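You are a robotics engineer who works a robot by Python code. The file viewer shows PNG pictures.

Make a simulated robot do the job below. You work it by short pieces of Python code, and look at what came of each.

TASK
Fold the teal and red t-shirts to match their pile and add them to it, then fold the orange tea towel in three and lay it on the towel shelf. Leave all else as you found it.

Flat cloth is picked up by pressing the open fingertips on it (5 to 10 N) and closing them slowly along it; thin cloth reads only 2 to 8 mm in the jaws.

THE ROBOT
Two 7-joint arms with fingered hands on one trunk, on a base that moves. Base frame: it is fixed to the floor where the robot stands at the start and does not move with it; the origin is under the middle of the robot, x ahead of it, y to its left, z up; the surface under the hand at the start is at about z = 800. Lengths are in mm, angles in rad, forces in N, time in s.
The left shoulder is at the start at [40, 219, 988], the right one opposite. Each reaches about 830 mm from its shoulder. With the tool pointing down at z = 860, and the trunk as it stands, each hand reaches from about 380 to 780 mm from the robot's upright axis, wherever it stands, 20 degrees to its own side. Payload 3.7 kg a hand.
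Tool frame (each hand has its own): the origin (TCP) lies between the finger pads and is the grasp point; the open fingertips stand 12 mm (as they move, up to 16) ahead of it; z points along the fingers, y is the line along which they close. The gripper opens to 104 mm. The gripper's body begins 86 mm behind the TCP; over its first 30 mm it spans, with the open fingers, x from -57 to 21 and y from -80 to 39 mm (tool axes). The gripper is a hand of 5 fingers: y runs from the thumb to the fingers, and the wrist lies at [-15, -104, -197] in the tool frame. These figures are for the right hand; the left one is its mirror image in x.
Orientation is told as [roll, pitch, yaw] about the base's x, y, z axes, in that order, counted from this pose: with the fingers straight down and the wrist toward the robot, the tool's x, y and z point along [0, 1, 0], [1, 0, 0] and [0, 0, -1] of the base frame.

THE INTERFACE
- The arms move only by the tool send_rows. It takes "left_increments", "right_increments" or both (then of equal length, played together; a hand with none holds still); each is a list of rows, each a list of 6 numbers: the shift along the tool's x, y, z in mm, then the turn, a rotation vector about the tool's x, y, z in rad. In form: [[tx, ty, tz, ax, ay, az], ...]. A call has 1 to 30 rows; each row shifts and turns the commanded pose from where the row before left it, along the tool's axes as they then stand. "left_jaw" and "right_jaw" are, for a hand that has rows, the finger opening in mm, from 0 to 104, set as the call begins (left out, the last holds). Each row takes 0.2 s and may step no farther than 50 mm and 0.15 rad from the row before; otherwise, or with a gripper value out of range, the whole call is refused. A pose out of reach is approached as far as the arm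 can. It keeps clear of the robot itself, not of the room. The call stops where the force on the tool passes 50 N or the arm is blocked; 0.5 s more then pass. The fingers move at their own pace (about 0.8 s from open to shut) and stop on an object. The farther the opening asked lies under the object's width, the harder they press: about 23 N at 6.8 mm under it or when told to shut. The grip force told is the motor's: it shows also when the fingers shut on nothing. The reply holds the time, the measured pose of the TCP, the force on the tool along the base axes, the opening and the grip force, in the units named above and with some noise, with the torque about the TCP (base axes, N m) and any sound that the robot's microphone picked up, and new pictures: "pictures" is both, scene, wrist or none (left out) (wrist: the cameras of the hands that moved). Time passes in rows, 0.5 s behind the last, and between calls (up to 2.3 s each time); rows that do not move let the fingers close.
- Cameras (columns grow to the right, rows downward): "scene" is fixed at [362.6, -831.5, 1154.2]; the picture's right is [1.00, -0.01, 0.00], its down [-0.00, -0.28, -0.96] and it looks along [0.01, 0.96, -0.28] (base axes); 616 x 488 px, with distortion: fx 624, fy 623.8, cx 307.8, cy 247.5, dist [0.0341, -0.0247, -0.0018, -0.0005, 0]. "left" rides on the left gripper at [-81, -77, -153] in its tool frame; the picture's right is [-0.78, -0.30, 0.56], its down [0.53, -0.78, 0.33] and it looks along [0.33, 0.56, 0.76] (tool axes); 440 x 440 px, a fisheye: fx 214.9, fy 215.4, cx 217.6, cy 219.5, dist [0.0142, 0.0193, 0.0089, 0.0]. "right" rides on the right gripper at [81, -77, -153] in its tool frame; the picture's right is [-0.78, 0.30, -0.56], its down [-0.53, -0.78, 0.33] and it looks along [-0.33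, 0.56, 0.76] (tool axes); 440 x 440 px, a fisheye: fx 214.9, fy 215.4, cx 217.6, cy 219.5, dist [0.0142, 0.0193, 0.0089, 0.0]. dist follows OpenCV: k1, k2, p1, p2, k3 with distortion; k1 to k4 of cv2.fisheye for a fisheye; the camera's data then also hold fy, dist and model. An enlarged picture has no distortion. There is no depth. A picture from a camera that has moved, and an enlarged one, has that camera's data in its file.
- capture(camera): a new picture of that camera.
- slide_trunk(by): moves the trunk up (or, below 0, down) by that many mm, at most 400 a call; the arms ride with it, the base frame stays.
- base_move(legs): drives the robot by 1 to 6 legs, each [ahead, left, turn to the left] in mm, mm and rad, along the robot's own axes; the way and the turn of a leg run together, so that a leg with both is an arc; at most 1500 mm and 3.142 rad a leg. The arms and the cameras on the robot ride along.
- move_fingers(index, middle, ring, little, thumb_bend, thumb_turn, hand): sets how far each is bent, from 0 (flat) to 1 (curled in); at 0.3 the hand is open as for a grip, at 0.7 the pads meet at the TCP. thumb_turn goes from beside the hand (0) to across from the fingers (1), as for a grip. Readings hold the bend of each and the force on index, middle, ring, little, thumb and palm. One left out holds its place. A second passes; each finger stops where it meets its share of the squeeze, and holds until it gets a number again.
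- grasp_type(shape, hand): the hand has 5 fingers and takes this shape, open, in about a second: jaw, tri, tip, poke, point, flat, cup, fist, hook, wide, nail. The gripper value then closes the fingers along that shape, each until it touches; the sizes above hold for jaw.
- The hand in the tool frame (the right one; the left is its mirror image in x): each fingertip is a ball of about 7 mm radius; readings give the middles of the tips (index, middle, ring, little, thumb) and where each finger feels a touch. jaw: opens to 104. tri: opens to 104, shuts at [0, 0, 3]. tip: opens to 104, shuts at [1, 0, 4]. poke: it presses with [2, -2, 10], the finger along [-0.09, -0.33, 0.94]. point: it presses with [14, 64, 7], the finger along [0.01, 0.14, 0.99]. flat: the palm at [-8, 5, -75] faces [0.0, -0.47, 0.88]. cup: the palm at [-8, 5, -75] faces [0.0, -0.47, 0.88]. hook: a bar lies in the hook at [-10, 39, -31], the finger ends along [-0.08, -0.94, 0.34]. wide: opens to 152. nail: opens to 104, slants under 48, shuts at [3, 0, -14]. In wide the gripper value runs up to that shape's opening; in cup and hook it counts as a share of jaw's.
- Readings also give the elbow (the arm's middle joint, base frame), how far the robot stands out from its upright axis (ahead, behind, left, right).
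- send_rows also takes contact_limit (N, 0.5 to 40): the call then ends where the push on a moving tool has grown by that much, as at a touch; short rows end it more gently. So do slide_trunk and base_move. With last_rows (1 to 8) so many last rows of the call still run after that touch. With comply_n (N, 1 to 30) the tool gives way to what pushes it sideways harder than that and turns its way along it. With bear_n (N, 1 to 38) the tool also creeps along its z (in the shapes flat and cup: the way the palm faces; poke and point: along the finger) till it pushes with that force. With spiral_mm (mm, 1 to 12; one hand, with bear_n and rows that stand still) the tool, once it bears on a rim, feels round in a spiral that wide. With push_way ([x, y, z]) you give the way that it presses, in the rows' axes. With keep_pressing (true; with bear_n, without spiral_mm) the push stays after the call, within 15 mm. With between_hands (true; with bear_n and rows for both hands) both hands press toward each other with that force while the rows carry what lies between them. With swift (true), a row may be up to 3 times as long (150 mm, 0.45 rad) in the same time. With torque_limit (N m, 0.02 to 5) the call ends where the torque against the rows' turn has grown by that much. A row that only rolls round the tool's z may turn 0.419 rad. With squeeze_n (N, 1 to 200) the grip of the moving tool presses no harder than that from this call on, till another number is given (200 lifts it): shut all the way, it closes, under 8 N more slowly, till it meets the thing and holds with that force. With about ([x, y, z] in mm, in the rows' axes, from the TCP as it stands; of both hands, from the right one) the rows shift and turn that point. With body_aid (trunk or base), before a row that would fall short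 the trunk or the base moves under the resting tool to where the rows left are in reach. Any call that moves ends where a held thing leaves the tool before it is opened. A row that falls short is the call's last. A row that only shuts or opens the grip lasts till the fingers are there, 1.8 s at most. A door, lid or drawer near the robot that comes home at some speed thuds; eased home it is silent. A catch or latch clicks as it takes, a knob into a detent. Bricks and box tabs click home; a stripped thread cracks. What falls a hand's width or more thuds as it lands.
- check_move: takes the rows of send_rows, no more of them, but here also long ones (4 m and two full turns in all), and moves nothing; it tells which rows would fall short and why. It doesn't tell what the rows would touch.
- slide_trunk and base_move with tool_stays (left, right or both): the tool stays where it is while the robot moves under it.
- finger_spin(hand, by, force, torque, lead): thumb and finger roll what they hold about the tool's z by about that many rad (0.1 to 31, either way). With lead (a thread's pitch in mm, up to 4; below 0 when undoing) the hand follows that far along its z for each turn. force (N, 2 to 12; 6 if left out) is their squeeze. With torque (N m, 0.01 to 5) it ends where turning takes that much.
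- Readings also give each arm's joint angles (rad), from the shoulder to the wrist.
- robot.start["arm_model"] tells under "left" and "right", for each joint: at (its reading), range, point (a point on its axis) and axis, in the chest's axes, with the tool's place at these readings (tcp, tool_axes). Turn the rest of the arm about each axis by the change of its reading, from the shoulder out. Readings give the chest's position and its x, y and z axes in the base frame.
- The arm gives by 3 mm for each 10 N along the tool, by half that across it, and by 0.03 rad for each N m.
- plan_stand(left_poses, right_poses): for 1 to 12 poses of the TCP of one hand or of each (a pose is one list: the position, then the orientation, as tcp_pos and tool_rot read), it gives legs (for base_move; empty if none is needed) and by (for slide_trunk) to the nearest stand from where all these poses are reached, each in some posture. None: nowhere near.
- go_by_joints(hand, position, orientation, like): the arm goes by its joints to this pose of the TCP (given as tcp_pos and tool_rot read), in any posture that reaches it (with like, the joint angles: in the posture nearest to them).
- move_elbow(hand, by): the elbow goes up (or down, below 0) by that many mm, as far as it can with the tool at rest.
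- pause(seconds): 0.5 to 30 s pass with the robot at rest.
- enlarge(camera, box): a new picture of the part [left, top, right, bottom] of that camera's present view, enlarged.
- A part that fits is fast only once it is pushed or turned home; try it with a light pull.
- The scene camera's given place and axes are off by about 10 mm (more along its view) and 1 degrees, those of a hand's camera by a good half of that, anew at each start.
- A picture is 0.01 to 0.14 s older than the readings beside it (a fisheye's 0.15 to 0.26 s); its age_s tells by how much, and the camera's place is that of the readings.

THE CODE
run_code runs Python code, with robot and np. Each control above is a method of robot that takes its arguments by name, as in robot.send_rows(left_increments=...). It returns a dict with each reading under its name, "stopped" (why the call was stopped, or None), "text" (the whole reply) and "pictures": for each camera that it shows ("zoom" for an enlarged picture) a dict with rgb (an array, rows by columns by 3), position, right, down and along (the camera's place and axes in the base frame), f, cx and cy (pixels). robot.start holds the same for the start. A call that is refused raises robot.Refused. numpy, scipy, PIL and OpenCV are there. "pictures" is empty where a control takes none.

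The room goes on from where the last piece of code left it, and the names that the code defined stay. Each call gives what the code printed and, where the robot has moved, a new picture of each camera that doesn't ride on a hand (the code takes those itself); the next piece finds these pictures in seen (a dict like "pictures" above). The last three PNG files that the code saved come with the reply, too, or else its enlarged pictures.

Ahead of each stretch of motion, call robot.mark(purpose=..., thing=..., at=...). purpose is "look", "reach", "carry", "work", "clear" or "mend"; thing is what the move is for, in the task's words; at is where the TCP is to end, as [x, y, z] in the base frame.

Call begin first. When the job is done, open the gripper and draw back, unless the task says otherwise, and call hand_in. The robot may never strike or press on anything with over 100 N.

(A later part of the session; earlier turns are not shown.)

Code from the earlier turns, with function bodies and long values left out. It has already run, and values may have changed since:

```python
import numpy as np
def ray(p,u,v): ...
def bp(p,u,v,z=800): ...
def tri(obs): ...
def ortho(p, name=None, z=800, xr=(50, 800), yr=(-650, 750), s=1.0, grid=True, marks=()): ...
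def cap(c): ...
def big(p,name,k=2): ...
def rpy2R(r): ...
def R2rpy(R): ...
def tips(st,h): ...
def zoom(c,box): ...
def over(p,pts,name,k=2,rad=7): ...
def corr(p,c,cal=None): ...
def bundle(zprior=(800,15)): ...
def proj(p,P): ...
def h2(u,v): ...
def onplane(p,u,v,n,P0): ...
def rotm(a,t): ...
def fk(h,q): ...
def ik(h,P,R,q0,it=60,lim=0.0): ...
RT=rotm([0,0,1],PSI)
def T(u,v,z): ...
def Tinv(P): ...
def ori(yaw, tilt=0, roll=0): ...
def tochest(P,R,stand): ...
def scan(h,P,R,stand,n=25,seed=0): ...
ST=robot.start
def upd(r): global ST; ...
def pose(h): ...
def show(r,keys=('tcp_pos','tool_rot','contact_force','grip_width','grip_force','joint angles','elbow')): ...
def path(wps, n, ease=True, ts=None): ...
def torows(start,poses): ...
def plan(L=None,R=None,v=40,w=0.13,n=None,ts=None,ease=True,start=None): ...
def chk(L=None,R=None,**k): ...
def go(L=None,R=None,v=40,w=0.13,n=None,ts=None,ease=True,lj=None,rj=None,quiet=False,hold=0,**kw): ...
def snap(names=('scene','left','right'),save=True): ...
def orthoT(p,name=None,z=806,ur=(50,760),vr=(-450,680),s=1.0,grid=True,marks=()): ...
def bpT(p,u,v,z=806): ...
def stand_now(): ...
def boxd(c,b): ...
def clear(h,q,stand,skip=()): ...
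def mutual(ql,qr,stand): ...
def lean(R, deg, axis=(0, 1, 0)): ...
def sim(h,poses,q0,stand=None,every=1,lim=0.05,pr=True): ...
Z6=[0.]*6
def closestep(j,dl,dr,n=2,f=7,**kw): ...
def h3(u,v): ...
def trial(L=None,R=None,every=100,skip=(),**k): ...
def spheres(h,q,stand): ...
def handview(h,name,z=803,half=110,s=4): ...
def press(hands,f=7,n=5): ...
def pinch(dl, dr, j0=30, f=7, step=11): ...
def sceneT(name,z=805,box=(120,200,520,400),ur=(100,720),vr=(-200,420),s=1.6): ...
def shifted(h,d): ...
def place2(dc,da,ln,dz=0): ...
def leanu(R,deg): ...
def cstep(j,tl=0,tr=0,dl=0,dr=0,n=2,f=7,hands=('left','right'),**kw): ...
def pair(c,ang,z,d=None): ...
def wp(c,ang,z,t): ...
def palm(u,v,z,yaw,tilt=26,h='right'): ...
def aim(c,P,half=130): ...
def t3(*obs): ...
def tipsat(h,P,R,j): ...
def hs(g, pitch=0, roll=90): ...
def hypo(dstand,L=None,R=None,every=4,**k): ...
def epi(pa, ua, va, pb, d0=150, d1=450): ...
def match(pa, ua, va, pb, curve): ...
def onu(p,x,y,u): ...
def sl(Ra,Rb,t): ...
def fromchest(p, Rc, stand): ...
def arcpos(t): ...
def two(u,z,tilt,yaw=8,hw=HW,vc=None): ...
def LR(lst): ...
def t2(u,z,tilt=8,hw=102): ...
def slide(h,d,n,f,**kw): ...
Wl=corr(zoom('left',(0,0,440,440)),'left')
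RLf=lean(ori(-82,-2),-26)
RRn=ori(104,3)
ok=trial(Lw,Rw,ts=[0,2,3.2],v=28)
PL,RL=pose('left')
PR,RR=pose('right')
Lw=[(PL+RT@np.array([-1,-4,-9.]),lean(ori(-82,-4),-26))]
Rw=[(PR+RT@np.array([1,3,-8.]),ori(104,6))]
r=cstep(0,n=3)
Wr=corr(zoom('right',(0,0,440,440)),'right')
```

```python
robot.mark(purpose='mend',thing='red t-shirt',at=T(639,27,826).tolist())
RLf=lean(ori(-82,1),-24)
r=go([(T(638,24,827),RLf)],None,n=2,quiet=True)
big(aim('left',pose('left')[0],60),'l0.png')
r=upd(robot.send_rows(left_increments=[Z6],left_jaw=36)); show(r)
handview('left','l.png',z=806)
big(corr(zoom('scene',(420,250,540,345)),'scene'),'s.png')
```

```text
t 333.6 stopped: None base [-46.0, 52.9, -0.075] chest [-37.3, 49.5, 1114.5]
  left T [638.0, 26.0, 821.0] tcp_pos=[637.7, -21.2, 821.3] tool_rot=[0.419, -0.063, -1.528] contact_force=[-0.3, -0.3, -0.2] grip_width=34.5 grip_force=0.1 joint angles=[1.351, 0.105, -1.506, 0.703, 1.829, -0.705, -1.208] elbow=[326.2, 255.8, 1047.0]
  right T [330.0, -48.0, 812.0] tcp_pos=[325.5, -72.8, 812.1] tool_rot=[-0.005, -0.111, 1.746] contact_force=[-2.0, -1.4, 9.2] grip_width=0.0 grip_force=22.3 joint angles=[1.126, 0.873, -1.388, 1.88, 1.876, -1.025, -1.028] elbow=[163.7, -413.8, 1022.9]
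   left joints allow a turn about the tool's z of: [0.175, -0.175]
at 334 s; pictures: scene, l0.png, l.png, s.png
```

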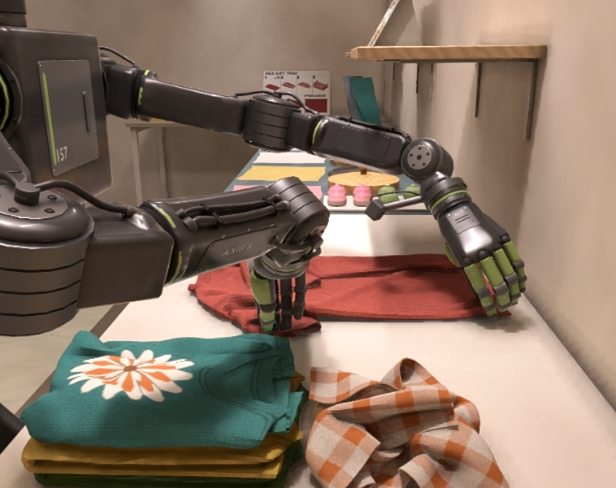

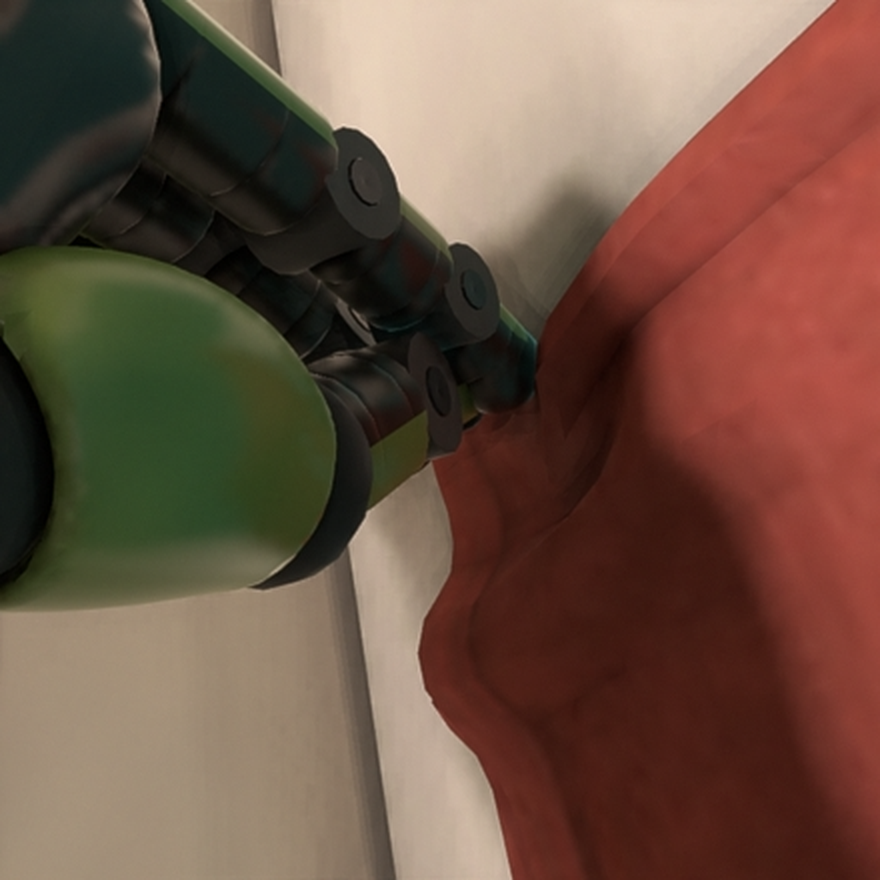

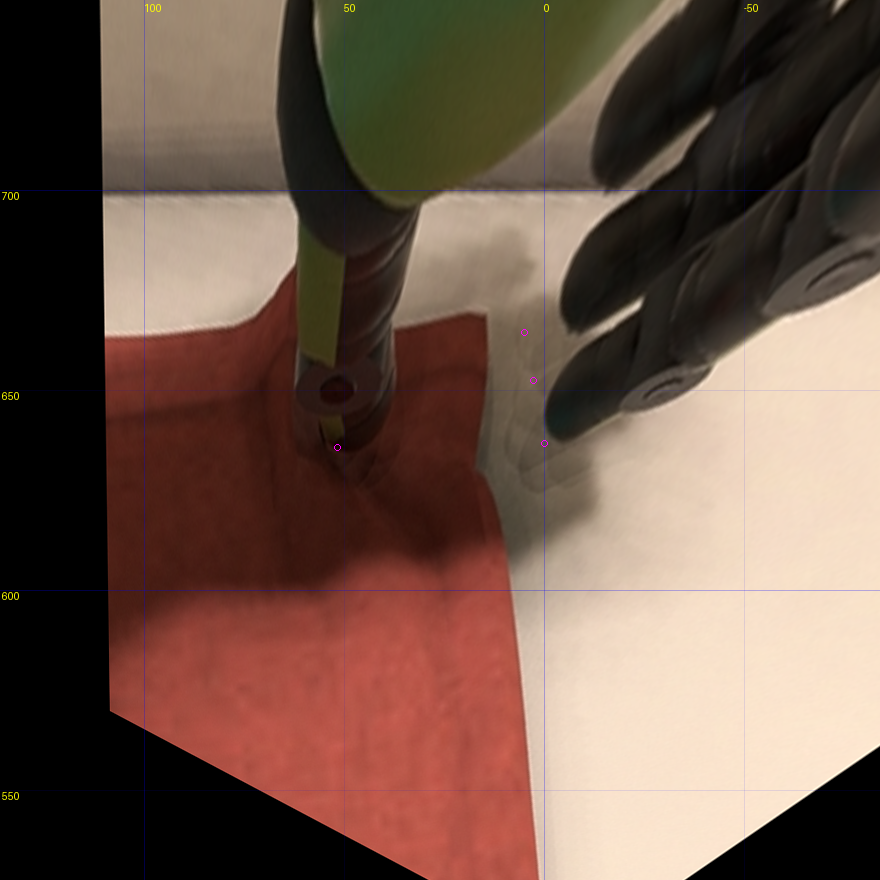

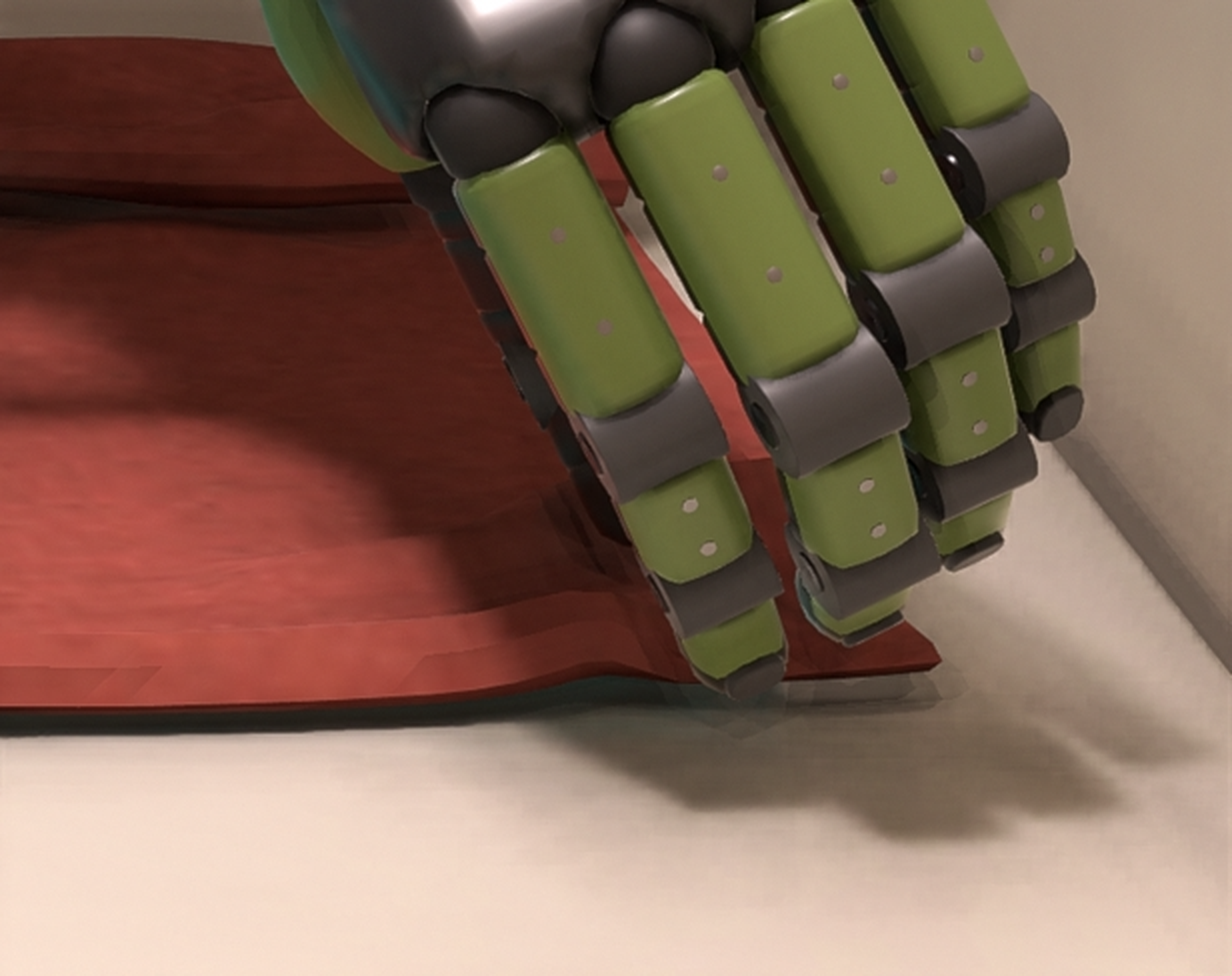

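```python
PL,RL=pose('left')
r=go([(PL+RT@np.array([0,6,-4.]),lean(ori(-82,1),-23))],None,n=2,quiet=True)
H=('left',)
r=cstep(36,n=3,f=8,hands=H)
for j in (27,18,9):
    r=cstep(j,hands=H,f=8)
r=cstep(0,n=3,hands=H)
big(aim('left',pose('left')[0],60),'l.png'); big(aim('right',pose('right')[0],60),'r.png')
print(Tinv(pose('left')[0]),Tinv(pose('right')[0]),ST['right_grip_width'],ST['right_finger forces'])
p=sceneT('s.png',z=806,ur=(130,720),vr=(-150,330),s=1.7)
```

```text
36 [('l', 6.8, [0.18, 0.02], 35.3, 0.1, [802.6, 809.0, 802.8])] None
27 [('l', 8.1, [0.01, 0.03], 15.1, 0.2, [801.6, 808.5, 803.2])] None
18 [('l', 9.7, [0.0, 0.03], 17.6, 0.0, [802.2, 807.5, 803.5])] None
9 [('l', 7.2, [-0.1, 0.02], 11.0, 12.3, [802.1, 807.6, 805.7])] None
0 [('l', 7.7, [-0.16, 0.03], 5.7, 21.8, [801.8, 807.7, 804.8])] None
[640.19465395  29.22422043 813.2       ] [329.68603658 -48.30028243 812.2       ] 0.0 [0.1, 0.1, 0.1, 0.1, 0.0, 0.0]
at 345 s; pictures: scene, l.png, r.png, s.png
```

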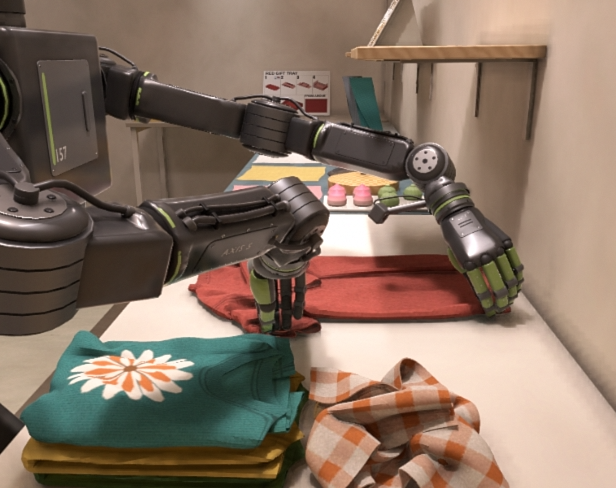

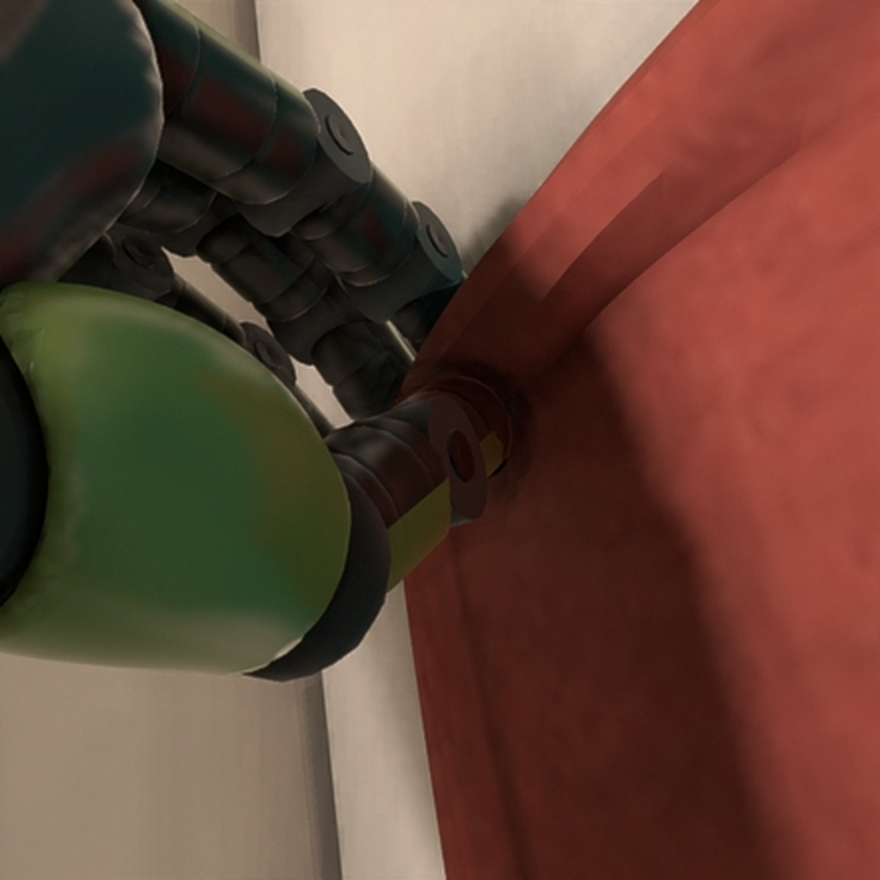

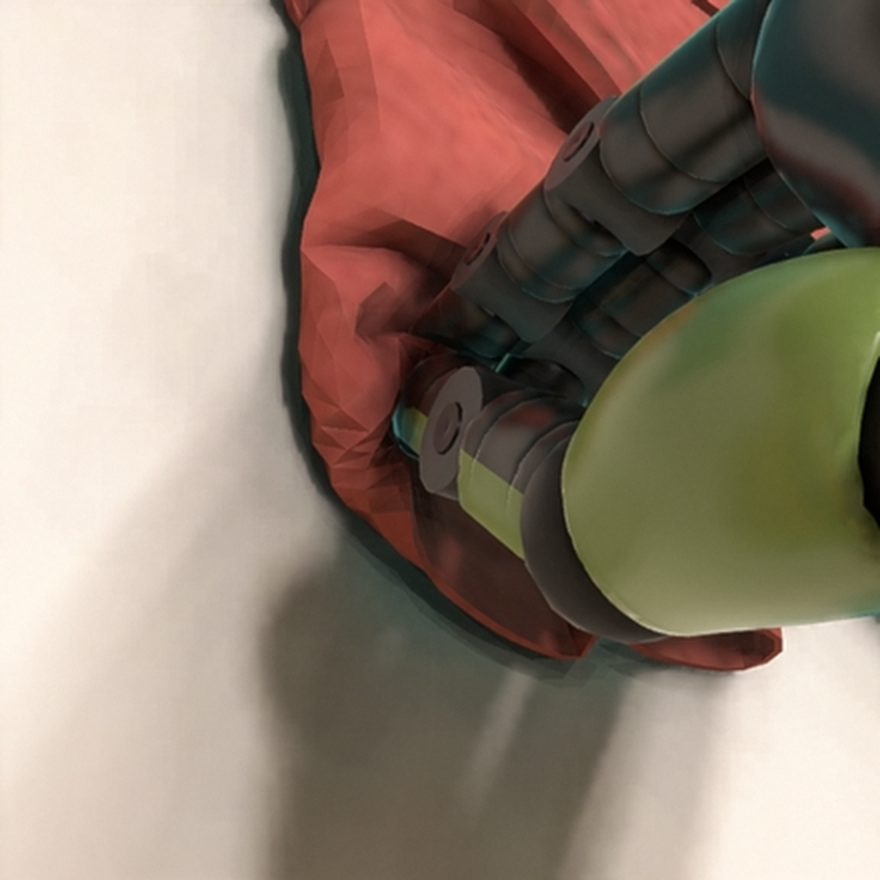

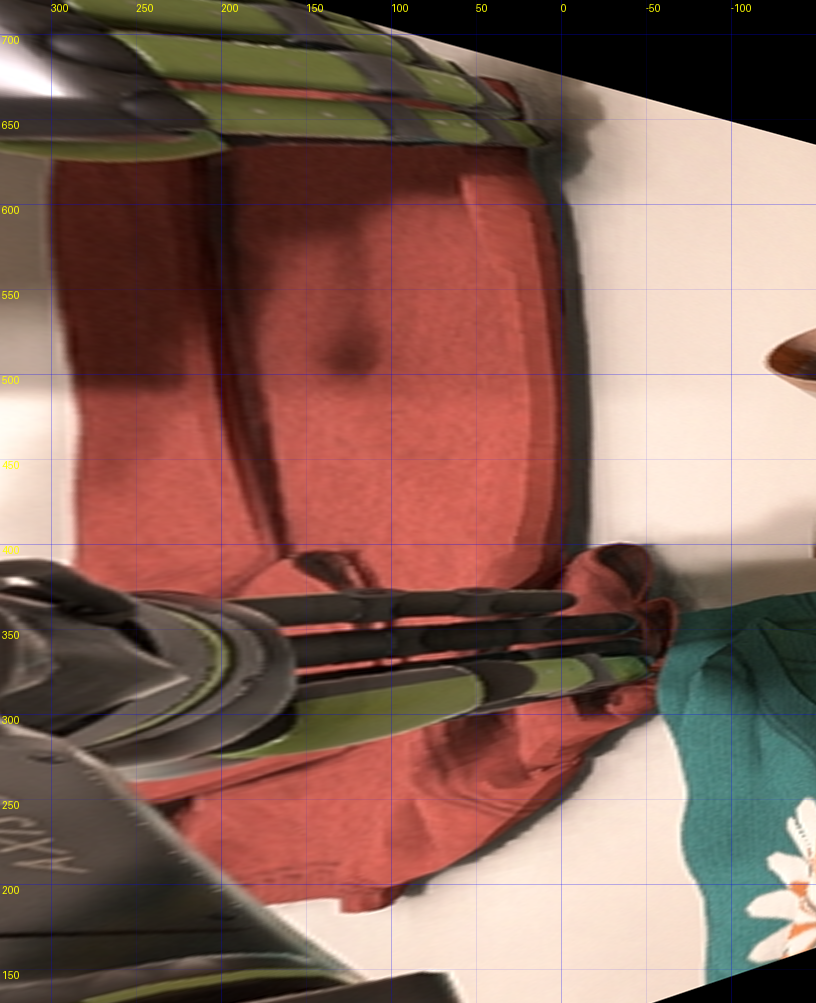

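```python
near=[(320,-45,862,100,4),(311,-8,912,96,2),(306,55,938,92,0),(305,120,920,90,0),(305,168,872,88,3),(305,186,830,88,6)]
far=[(637,33,826,-82,1,-24),(635,48,847,-82,1,-28),(634,80,860,-82,2,-30),(635,105,852,-82,3,-30),(636,120,838,-82,3,-29),(637,126,828,-82,3,-28)]
Rw=[(T(u,v,z),ori(y,t)) for u,v,z,y,t in near]; Lw=[(T(u,v,z),lean(ori(y,t),l)) for u,v,z,y,t,l in far]
ok=trial(Lw,Rw,ts=[0,1,2.1,3.3,4.5,5.7,6.7],v=24); print(ok)
if ok[0] and ok[1]>20 and ok[2]>20:
    robot.mark(purpose='work',thing='red t-shirt',at=Rw[-1][0].tolist())
    r=go(Lw[:2],Rw[:2],ts=[0,1,2.1],v=22)
    big(corr(zoom('scene',(150,150,530,400)),'scene'),'s.png')
    big(aim('left',pose('left')[0],70),'l.png'); big(aim('right',T(310,10,870),130),'r.png')
```

```text
clear {'left': ((37, 'fingers', 'wall'), 0), 'right': ((48, 'flange', 'pile'), 0)} mutual ((74, 'fore', 'knuckle'), 15) end q {'left': [1.29, 0.4, -1.42, 0.93, 1.88, -0.69, -1.37], 'right': [1.27, 0.25, -1.58, 1.81, 1.25, -0.81, 0.04]}
20 rows; every row is in reach
left fingertips at the last pose, as now bent (base frame): [[645.0, 68.0, 821.0], [658.0, 71.0, 828.0], [670.0, 77.0, 838.0], [678.0, 77.0, 856.0], [646.0, 84.0, 823.0]]
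right fingertips at the last pose, as now bent (base frame): [[318.0, 175.0, 820.0], [330.0, 163.0, 822.0], [344.0, 159.0, 824.0], [361.0, 159.0, 836.0], [317.0, 162.0, 824.0]]
(True, 37, 74)
t 348.9 stopped: None base [-46.0, 52.9, -0.075] chest [-36.7, 49.7, 1113.9]
  left T [637.0, 49.0, 844.0] tcp_pos=[639.1, 1.6, 843.9] tool_rot=[0.484, -0.07, -1.53] contact_force=[0.6, 0.3, 0.0] grip_width=3.8 grip_force=9.9 joint angles=[1.377, 0.239, -1.52, 0.911, 1.744, -0.654, -1.107] elbow=[325.5, 296.6, 1056.7]
  right T [310.0, -9.0, 908.0] tcp_pos=[308.7, -32.0, 907.5] tool_rot=[-0.004, -0.034, 1.6] contact_force=[0.0, -1.2, -0.4] grip_width=0.0 grip_force=22.0 joint angles=[1.363, 0.815, -1.365, 2.091, 1.765, -1.072, -0.478] elbow=[193.5, -400.0, 1069.4]
   left joints allow a turn about the tool's z of: [0.524, -0.175] | right joints allow a turn about the tool's z of: [2.793, -2.967]
at 351 s; pictures: scene, s.png, l.png, r.png
```

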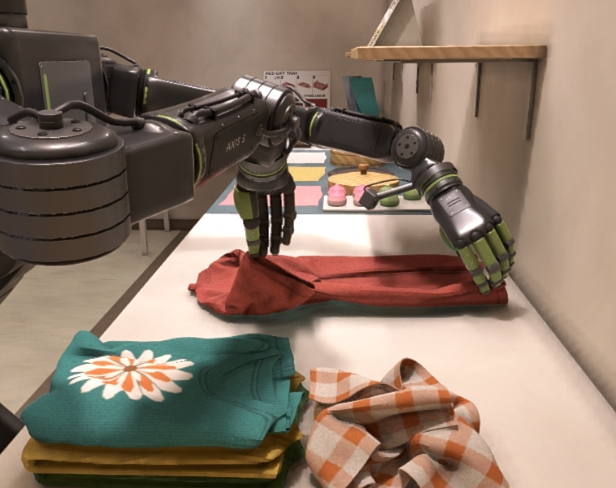

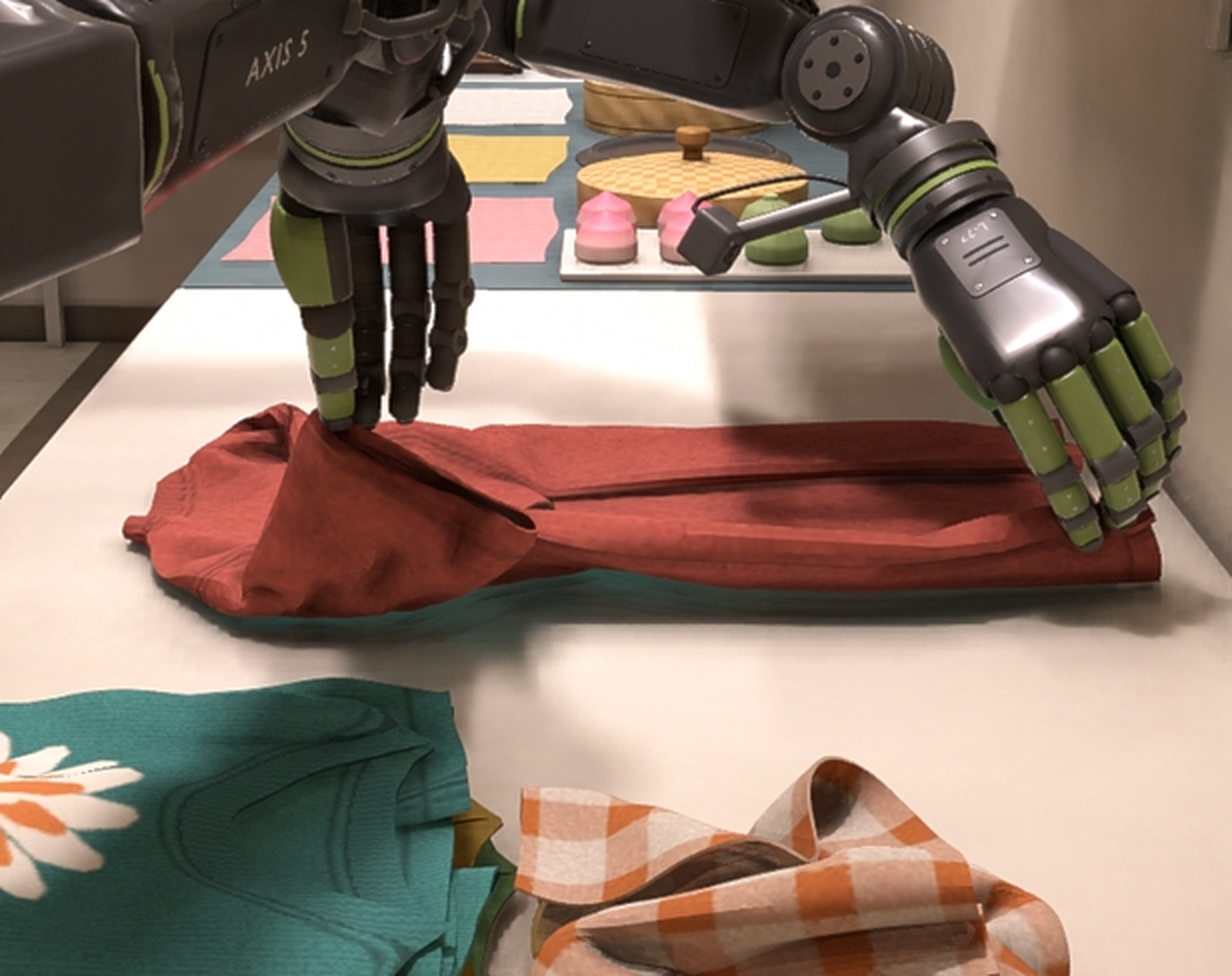

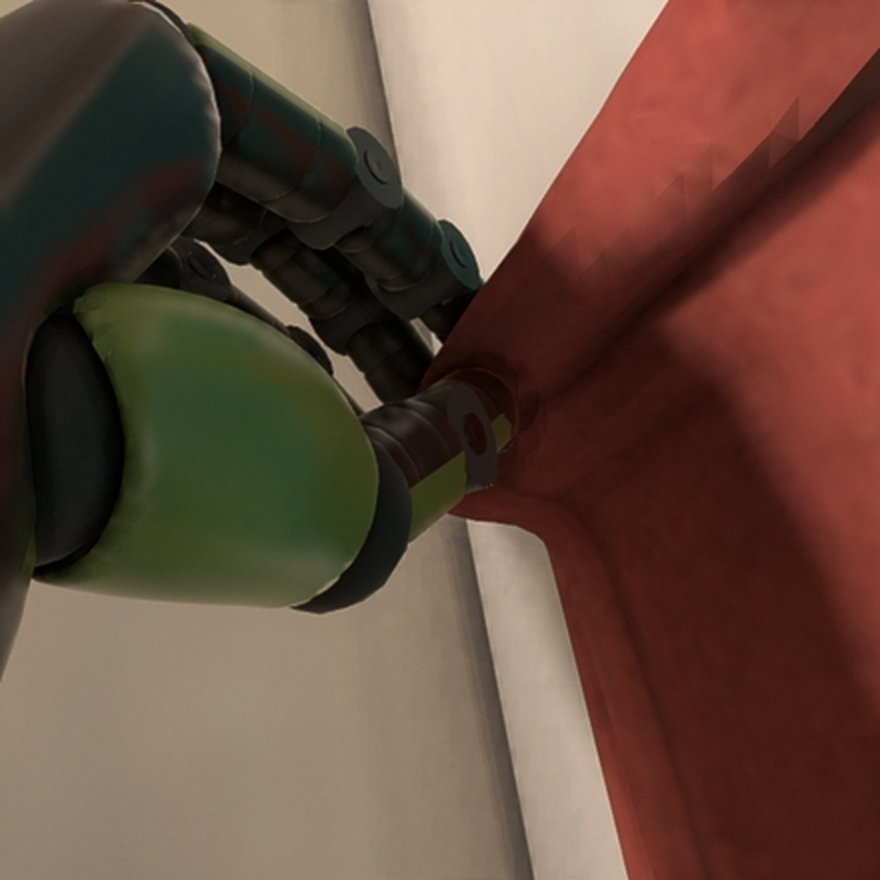

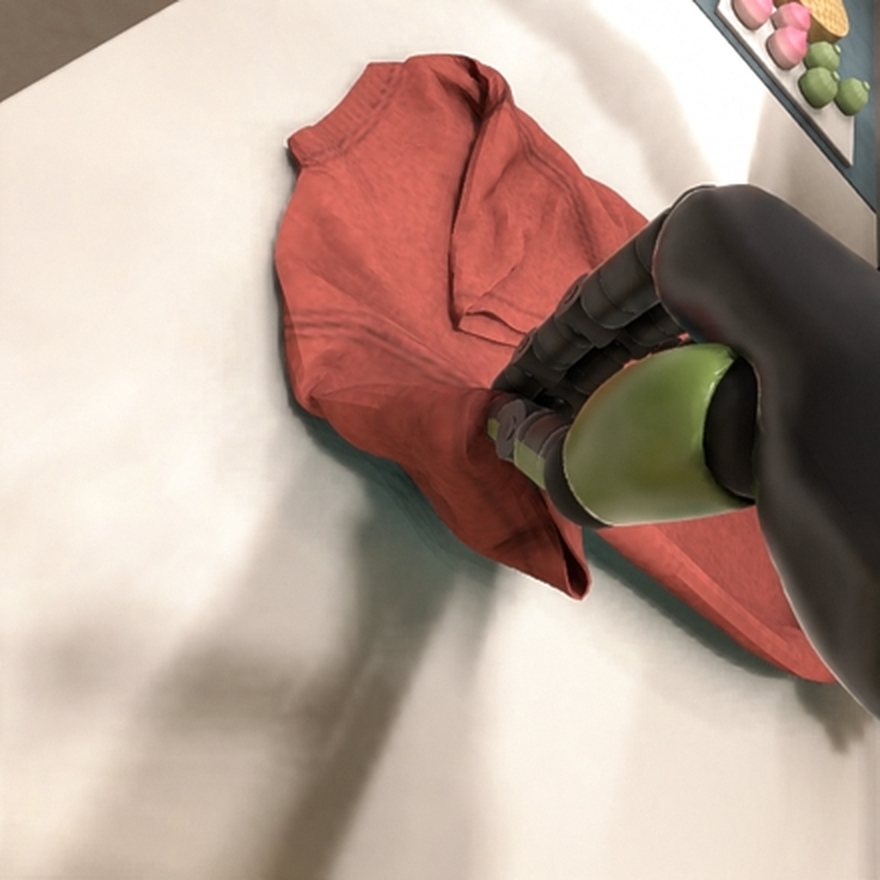

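```python
near=[(308,20,950,94,0),(306,66,966,92,0),(305,132,948,90,0),(304,192,892,88,3),(304,218,834,88,6)]
far=[(635,62,854,-82,1,-29),(634,82,860,-82,2,-30),(635,104,853,-82,1,-30),(636,118,840,-82,-3,-29),(637,125,830,-82,-6,-28)]
Rw=[(T(u,v,z),ori(y,t)) for u,v,z,y,t in near]; Lw=[(T(u,v,z),lean(ori(y,t),l)) for u,v,z,y,t,l in far]
ts=[0,1,2,3.2,4.5,5.7]
ok=trial(Lw,Rw,ts=ts,v=25); print(ok)
if ok[0] and ok[1]>20 and ok[2]>20:
    r=go(Lw,Rw,ts=ts,v=25)
    big(corr(zoom('scene',(150,150,530,400)),'scene'),'s.png')
    Wl=corr(zoom('left',(0,0,440,440)),'left'); Wr=corr(zoom('right',(0,0,440,440)),'right')
    orthoT(Wl,'l.png',z=812,ur=(450,720),vr=(-20,330),s=2.2); orthoT(Wr,'r.png',z=812,ur=(130,450),vr=(-20,330),s=2.2)
```

```text
clear {'left': ((42, 'fingers', 'wall'), 16), 'right': ((85, 'knuckle', 'table'), 17)} mutual ((49, 'fore', 'knuckle'), 12) end q {'left': [1.39, 0.37, -1.57, 0.99, 1.69, -0.68, -1.06], 'right': [1.3, 0.15, -1.6, 1.74, 1.24, -0.8, 0.09]}
18 rows; every row is in reach
left fingertips at the last pose, as now bent (base frame): [[642.0, 68.0, 822.0], [656.0, 71.0, 831.0], [668.0, 77.0, 842.0], [677.0, 75.0, 860.0], [643.0, 84.0, 828.0]]
right fingertips at the last pose, as now bent (base frame): [[320.0, 207.0, 828.0], [331.0, 197.0, 831.0], [346.0, 192.0, 832.0], [362.0, 192.0, 844.0], [318.0, 195.0, 832.0]]
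(True, 42, 49)
t 357.0 stopped: None base [-45.9, 52.9, -0.075] chest [-37.4, 51.8, 1114.3]
  left T [637.0, 127.0, 828.0] tcp_pos=[644.7, 79.3, 828.5] tool_rot=[0.486, 0.026, -1.474] contact_force=[0.1, -0.7, -0.1] grip_width=3.8 grip_force=10.1 joint angles=[1.393, 0.372, -1.576, 0.995, 1.689, -0.677, -1.059] elbow=[320.6, 340.2, 1060.7]
  right T [305.0, 218.0, 832.0] tcp_pos=[320.1, 194.4, 832.0] tool_rot=[0.006, -0.095, 1.461] contact_force=[0.5, 0.0, -1.3] grip_width=0.0 grip_force=22.4 joint angles=[1.307, 0.155, -1.599, 1.747, 1.244, -0.808, 0.089] elbow=[284.1, -218.7, 1035.2]
   left joints allow a turn about the tool's z of: [0.524, -0.175] | right joints allow a turn about the tool's z of: [2.269, -1.571]
at 358 s; pictures: scene, s.png, l.png, r.png
```

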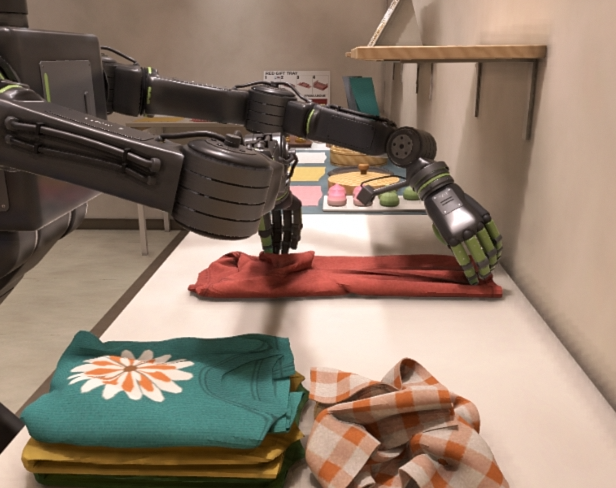

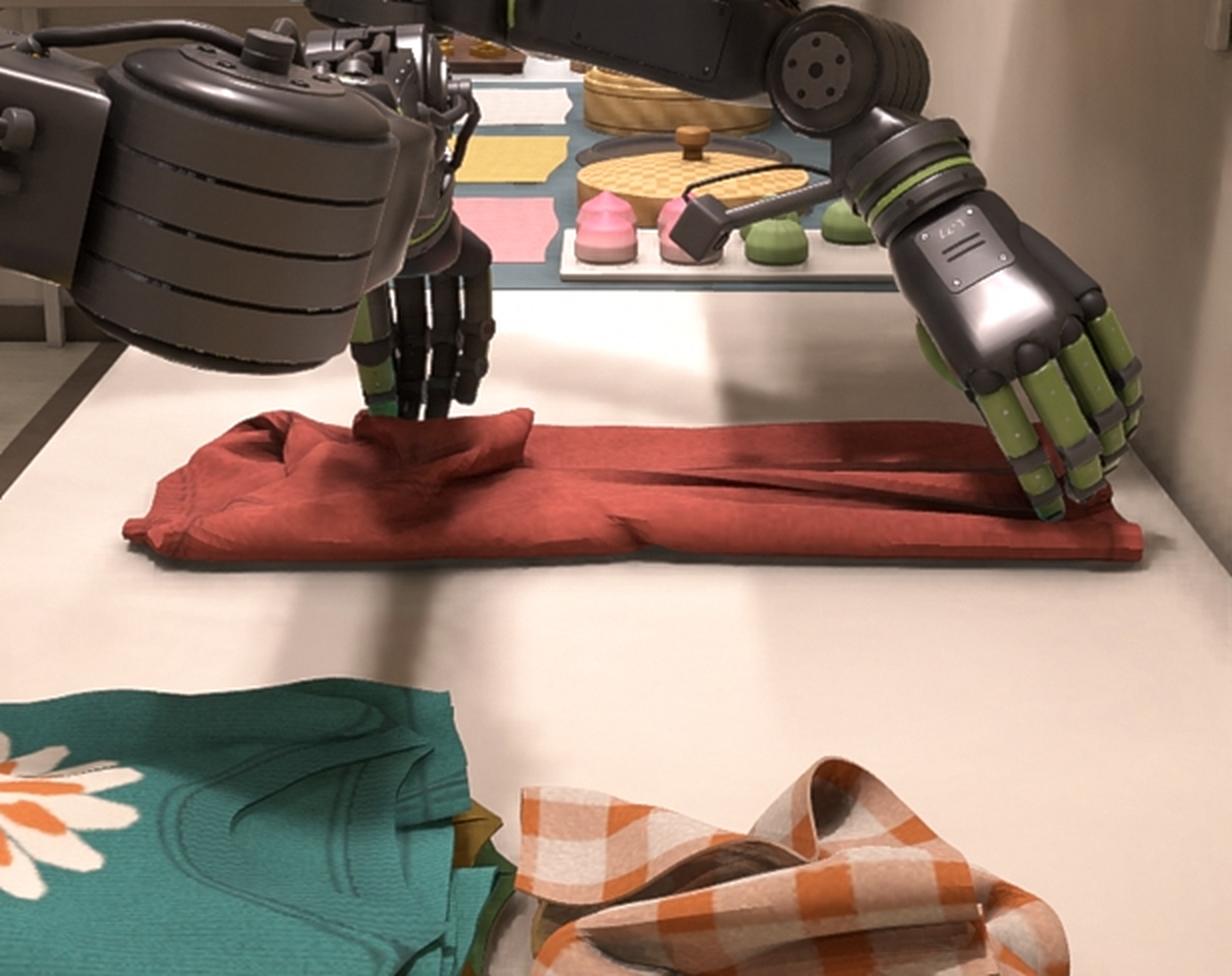

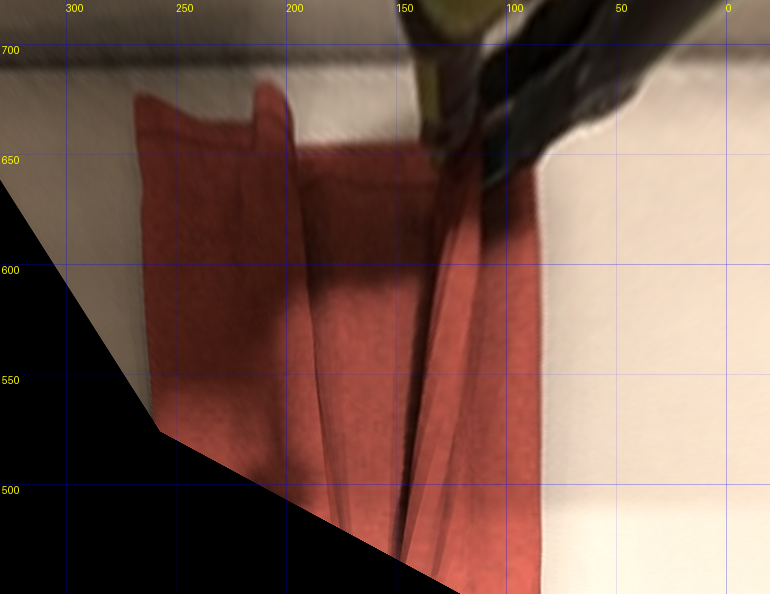

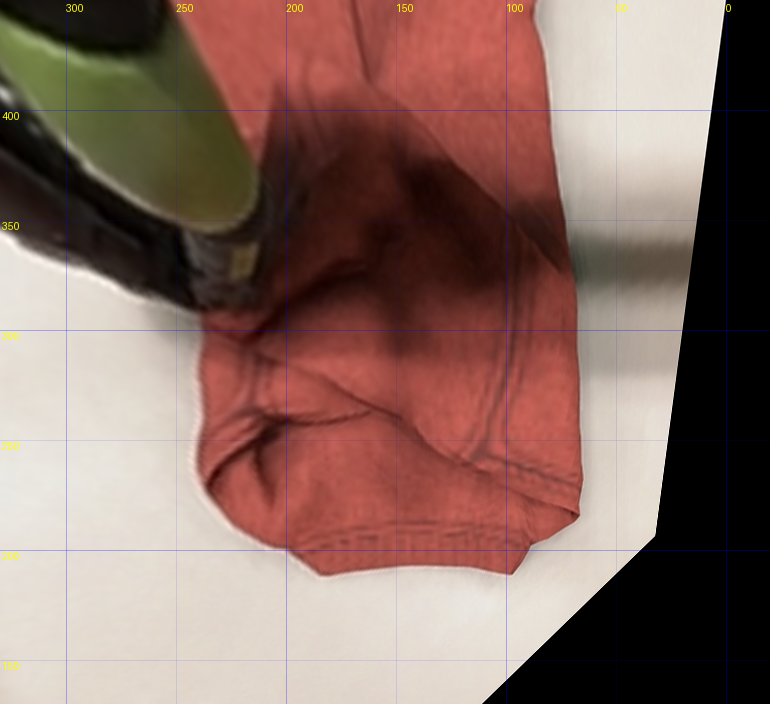

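```python
near=[(305,200,868,88,4),(305,152,905,88,2),(305,172,872,88,5),(305,186,833,88,8)]
Rw=[(T(u,v,z),ori(y,t)) for u,v,z,y,t in near]
ts=[0,1,2.6,3.8,5]
ok=trial(None,Rw,ts=ts,v=22); print(ok)
if ok[0] and ok[1]>20 and ok[2]>20:
    r=go(None,Rw,ts=ts,v=22)
    big(corr(zoom('scene',(150,150,530,400)),'scene'),'s.png')
    Wl=corr(zoom('left',(0,0,440,440)),'left'); Wr=corr(zoom('right',(0,0,440,440)),'right')
    orthoT(Wl,'l.png',z=812,ur=(450,720),vr=(-20,330),s=2.2); orthoT(Wr,'r.png',z=810,ur=(130,450),vr=(-20,330),s=2.2)
```

```text
clear {'right': ((84, 'knuckle', 'table'), 13)} mutual ((55, 'fore', 'knuckle'), 3) end q {'right': [1.28, 0.28, -1.59, 1.84, 1.25, -0.76, 0.04]}
14 rows; every row is in reach
right fingertips at the last pose, as now bent (base frame): [[318.0, 176.0, 830.0], [329.0, 166.0, 830.0], [344.0, 161.0, 833.0], [360.0, 160.0, 845.0], [316.0, 164.0, 833.0]]
(True, 84, 55)
t 360.6 stopped: None base [-45.9, 52.9, -0.075] chest [-36.6, 52.4, 1114.7]
  left T [637.0, 127.0, 828.0] tcp_pos=[644.7, 79.3, 828.5] tool_rot=[0.486, 0.026, -1.474] contact_force=[0.2, 1.0, 0.4] grip_width=3.8 grip_force=10.1 joint angles=[1.391, 0.37, -1.576, 0.993, 1.689, -0.675, -1.061] elbow=[320.6, 340.2, 1060.7]
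  right T [305.0, 188.0, 833.0] tcp_pos=[317.9, 164.8, 832.9] tool_rot=[-0.004, -0.141, 1.464] contact_force=[1.3, -0.4, 0.4] grip_width=0.0 grip_force=21.8 joint angles=[1.272, 0.278, -1.583, 1.848, 1.223, -0.773, 0.054] elbow=[273.3, -258.0, 1021.9]
   right joints allow a turn about the tool's z of: [2.793, -2.967]
at 361 s; pictures: scene, s.png, l.png, r.png
```

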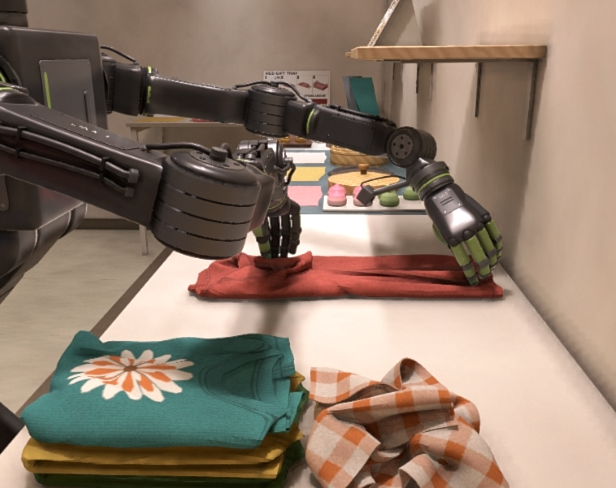

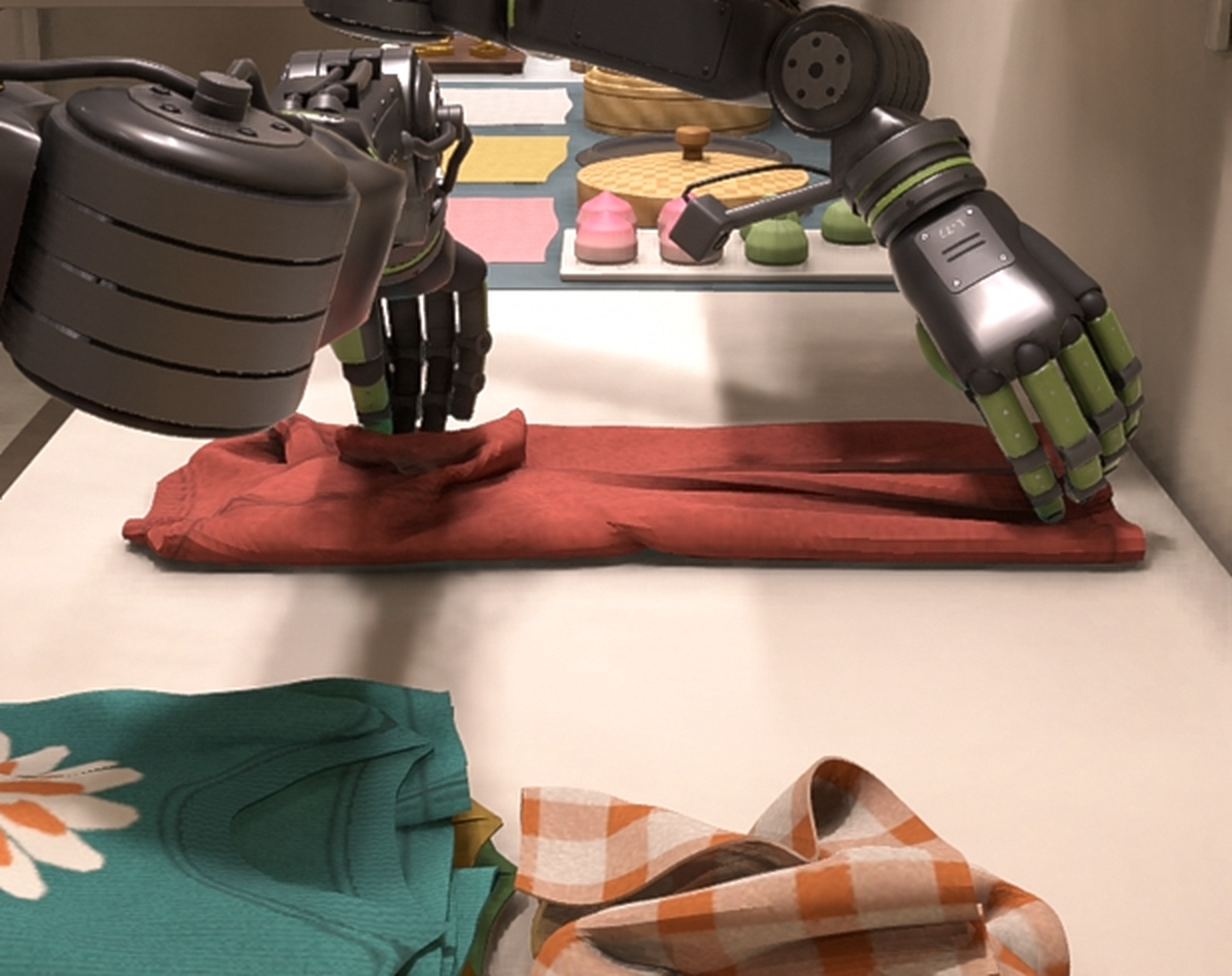

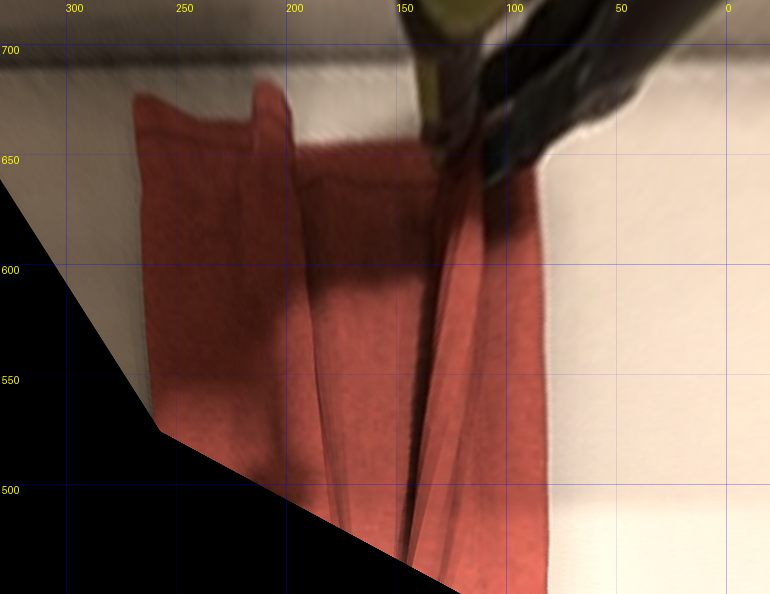

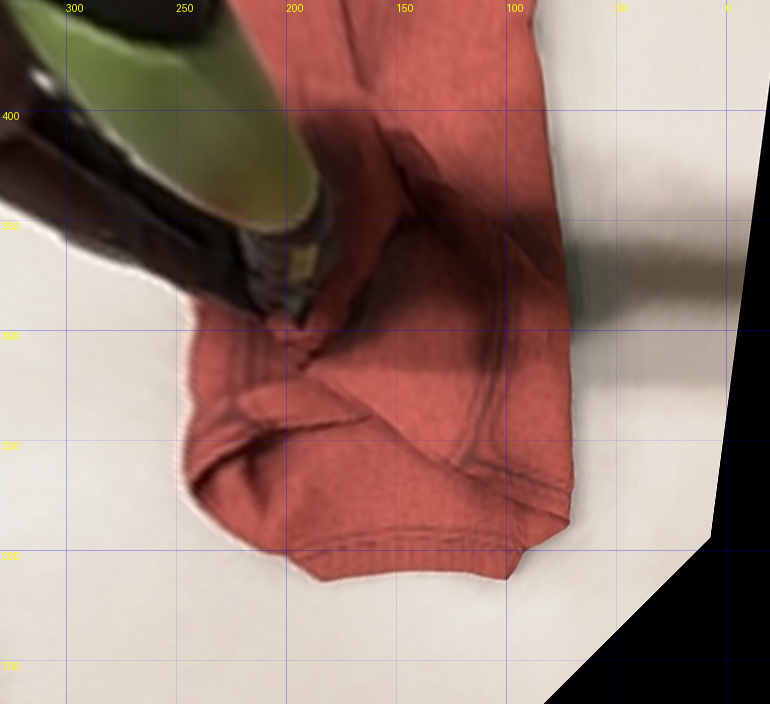

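```python
Rw=[(T(305,205,846),ori(88,6)),(T(304,226,834),ori(88,6))]
r=go(None,Rw,n=4,quiet=True)
PL,RL=pose('left'); pl=Tinv(PL)
Lw=[(T(pl[0],pl[1]+12,830),RL),(T(pl[0],pl[1]+42,835),RL),(T(pl[0]-12,pl[1]+55,862),RL)]
Rw=[(T(304,233,835),ori(88,6)),(T(304,250,842),ori(88,6)),(T(300,250,875),ori(86,6))]
ok=trial(Lw,Rw,ts=[0,1.5,4,6],n=7); print(ok)
if ok[0] and ok[1]>20 and ok[2]>20:
    robot.mark(purpose='clear',thing='red t-shirt',at=Rw[-1][0].tolist())
    r=go(Lw,Rw,ts=[0,1.5,4,6],n=7,lj=26,rj=26)
    big(corr(zoom('scene',(150,150,530,400)),'scene'),'s.png')
    Wl=corr(zoom('left',(0,0,440,440)),'left'); Wr=corr(zoom('right',(0,0,440,440)),'right')
    orthoT(Wl,'l.png',z=812,ur=(450,720),vr=(-20,330),s=2.2); orthoT(Wr,'r.png',z=810,ur=(130,450),vr=(-20,330),s=2.2)
```

```text
clear {'left': ((31, 'wrist', 'shelf'), 6), 'right': ((86, 'knuckle', 'table'), 0)} mutual ((62, 'fore', 'knuckle'), 6) end q {'left': [1.43, 0.54, -1.55, 1.13, 1.72, -0.74, -1.09], 'right': [1.35, 0.06, -1.53, 1.72, 1.23, -0.88, 0.19]}
7 rows; every row is in reach
left fingertips at the last pose, as now bent (base frame): [[634.0, 124.0, 855.0], [649.0, 127.0, 864.0], [660.0, 133.0, 875.0], [669.0, 131.0, 893.0], [635.0, 140.0, 862.0]]
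right fingertips at the last pose, as now bent (base frame): [[319.0, 239.0, 870.0], [330.0, 228.0, 871.0], [345.0, 222.0, 874.0], [361.0, 221.0, 886.0], [317.0, 226.0, 874.0]]
(True, 31, 62)
t 363.8 stopped: None base [-45.9, 52.9, -0.075] chest [-36.8, 53.4, 1114.9]
  left T [624.0, 183.0, 863.0] tcp_pos=[636.0, 136.3, 863.2] tool_rot=[0.486, 0.026, -1.474] contact_force=[0.2, -0.3, 0.0] grip_width=25.6 grip_force=0.1 joint angles=[1.443, 0.541, -1.564, 1.143, 1.728, -0.733, -1.079] elbow=[304.0, 391.6, 1079.7]
  right T [302.0, 249.0, 875.0] tcp_pos=[319.3, 225.8, 874.6] tool_rot=[-0.001, -0.108, 1.422] contact_force=[-0.3, 0.6, 0.1] grip_width=27.0 grip_force=0.1 joint angles=[1.363, 0.068, -1.538, 1.728, 1.223, -0.878, 0.208] elbow=[294.8, -192.9, 1050.7]
   left joints allow a turn about the tool's z of: [0.873, -0.175] | right joints allow a turn about the tool's z of: [1.92, -1.571]
at 364 s; pictures: scene, s.png, l.png, r.png
```

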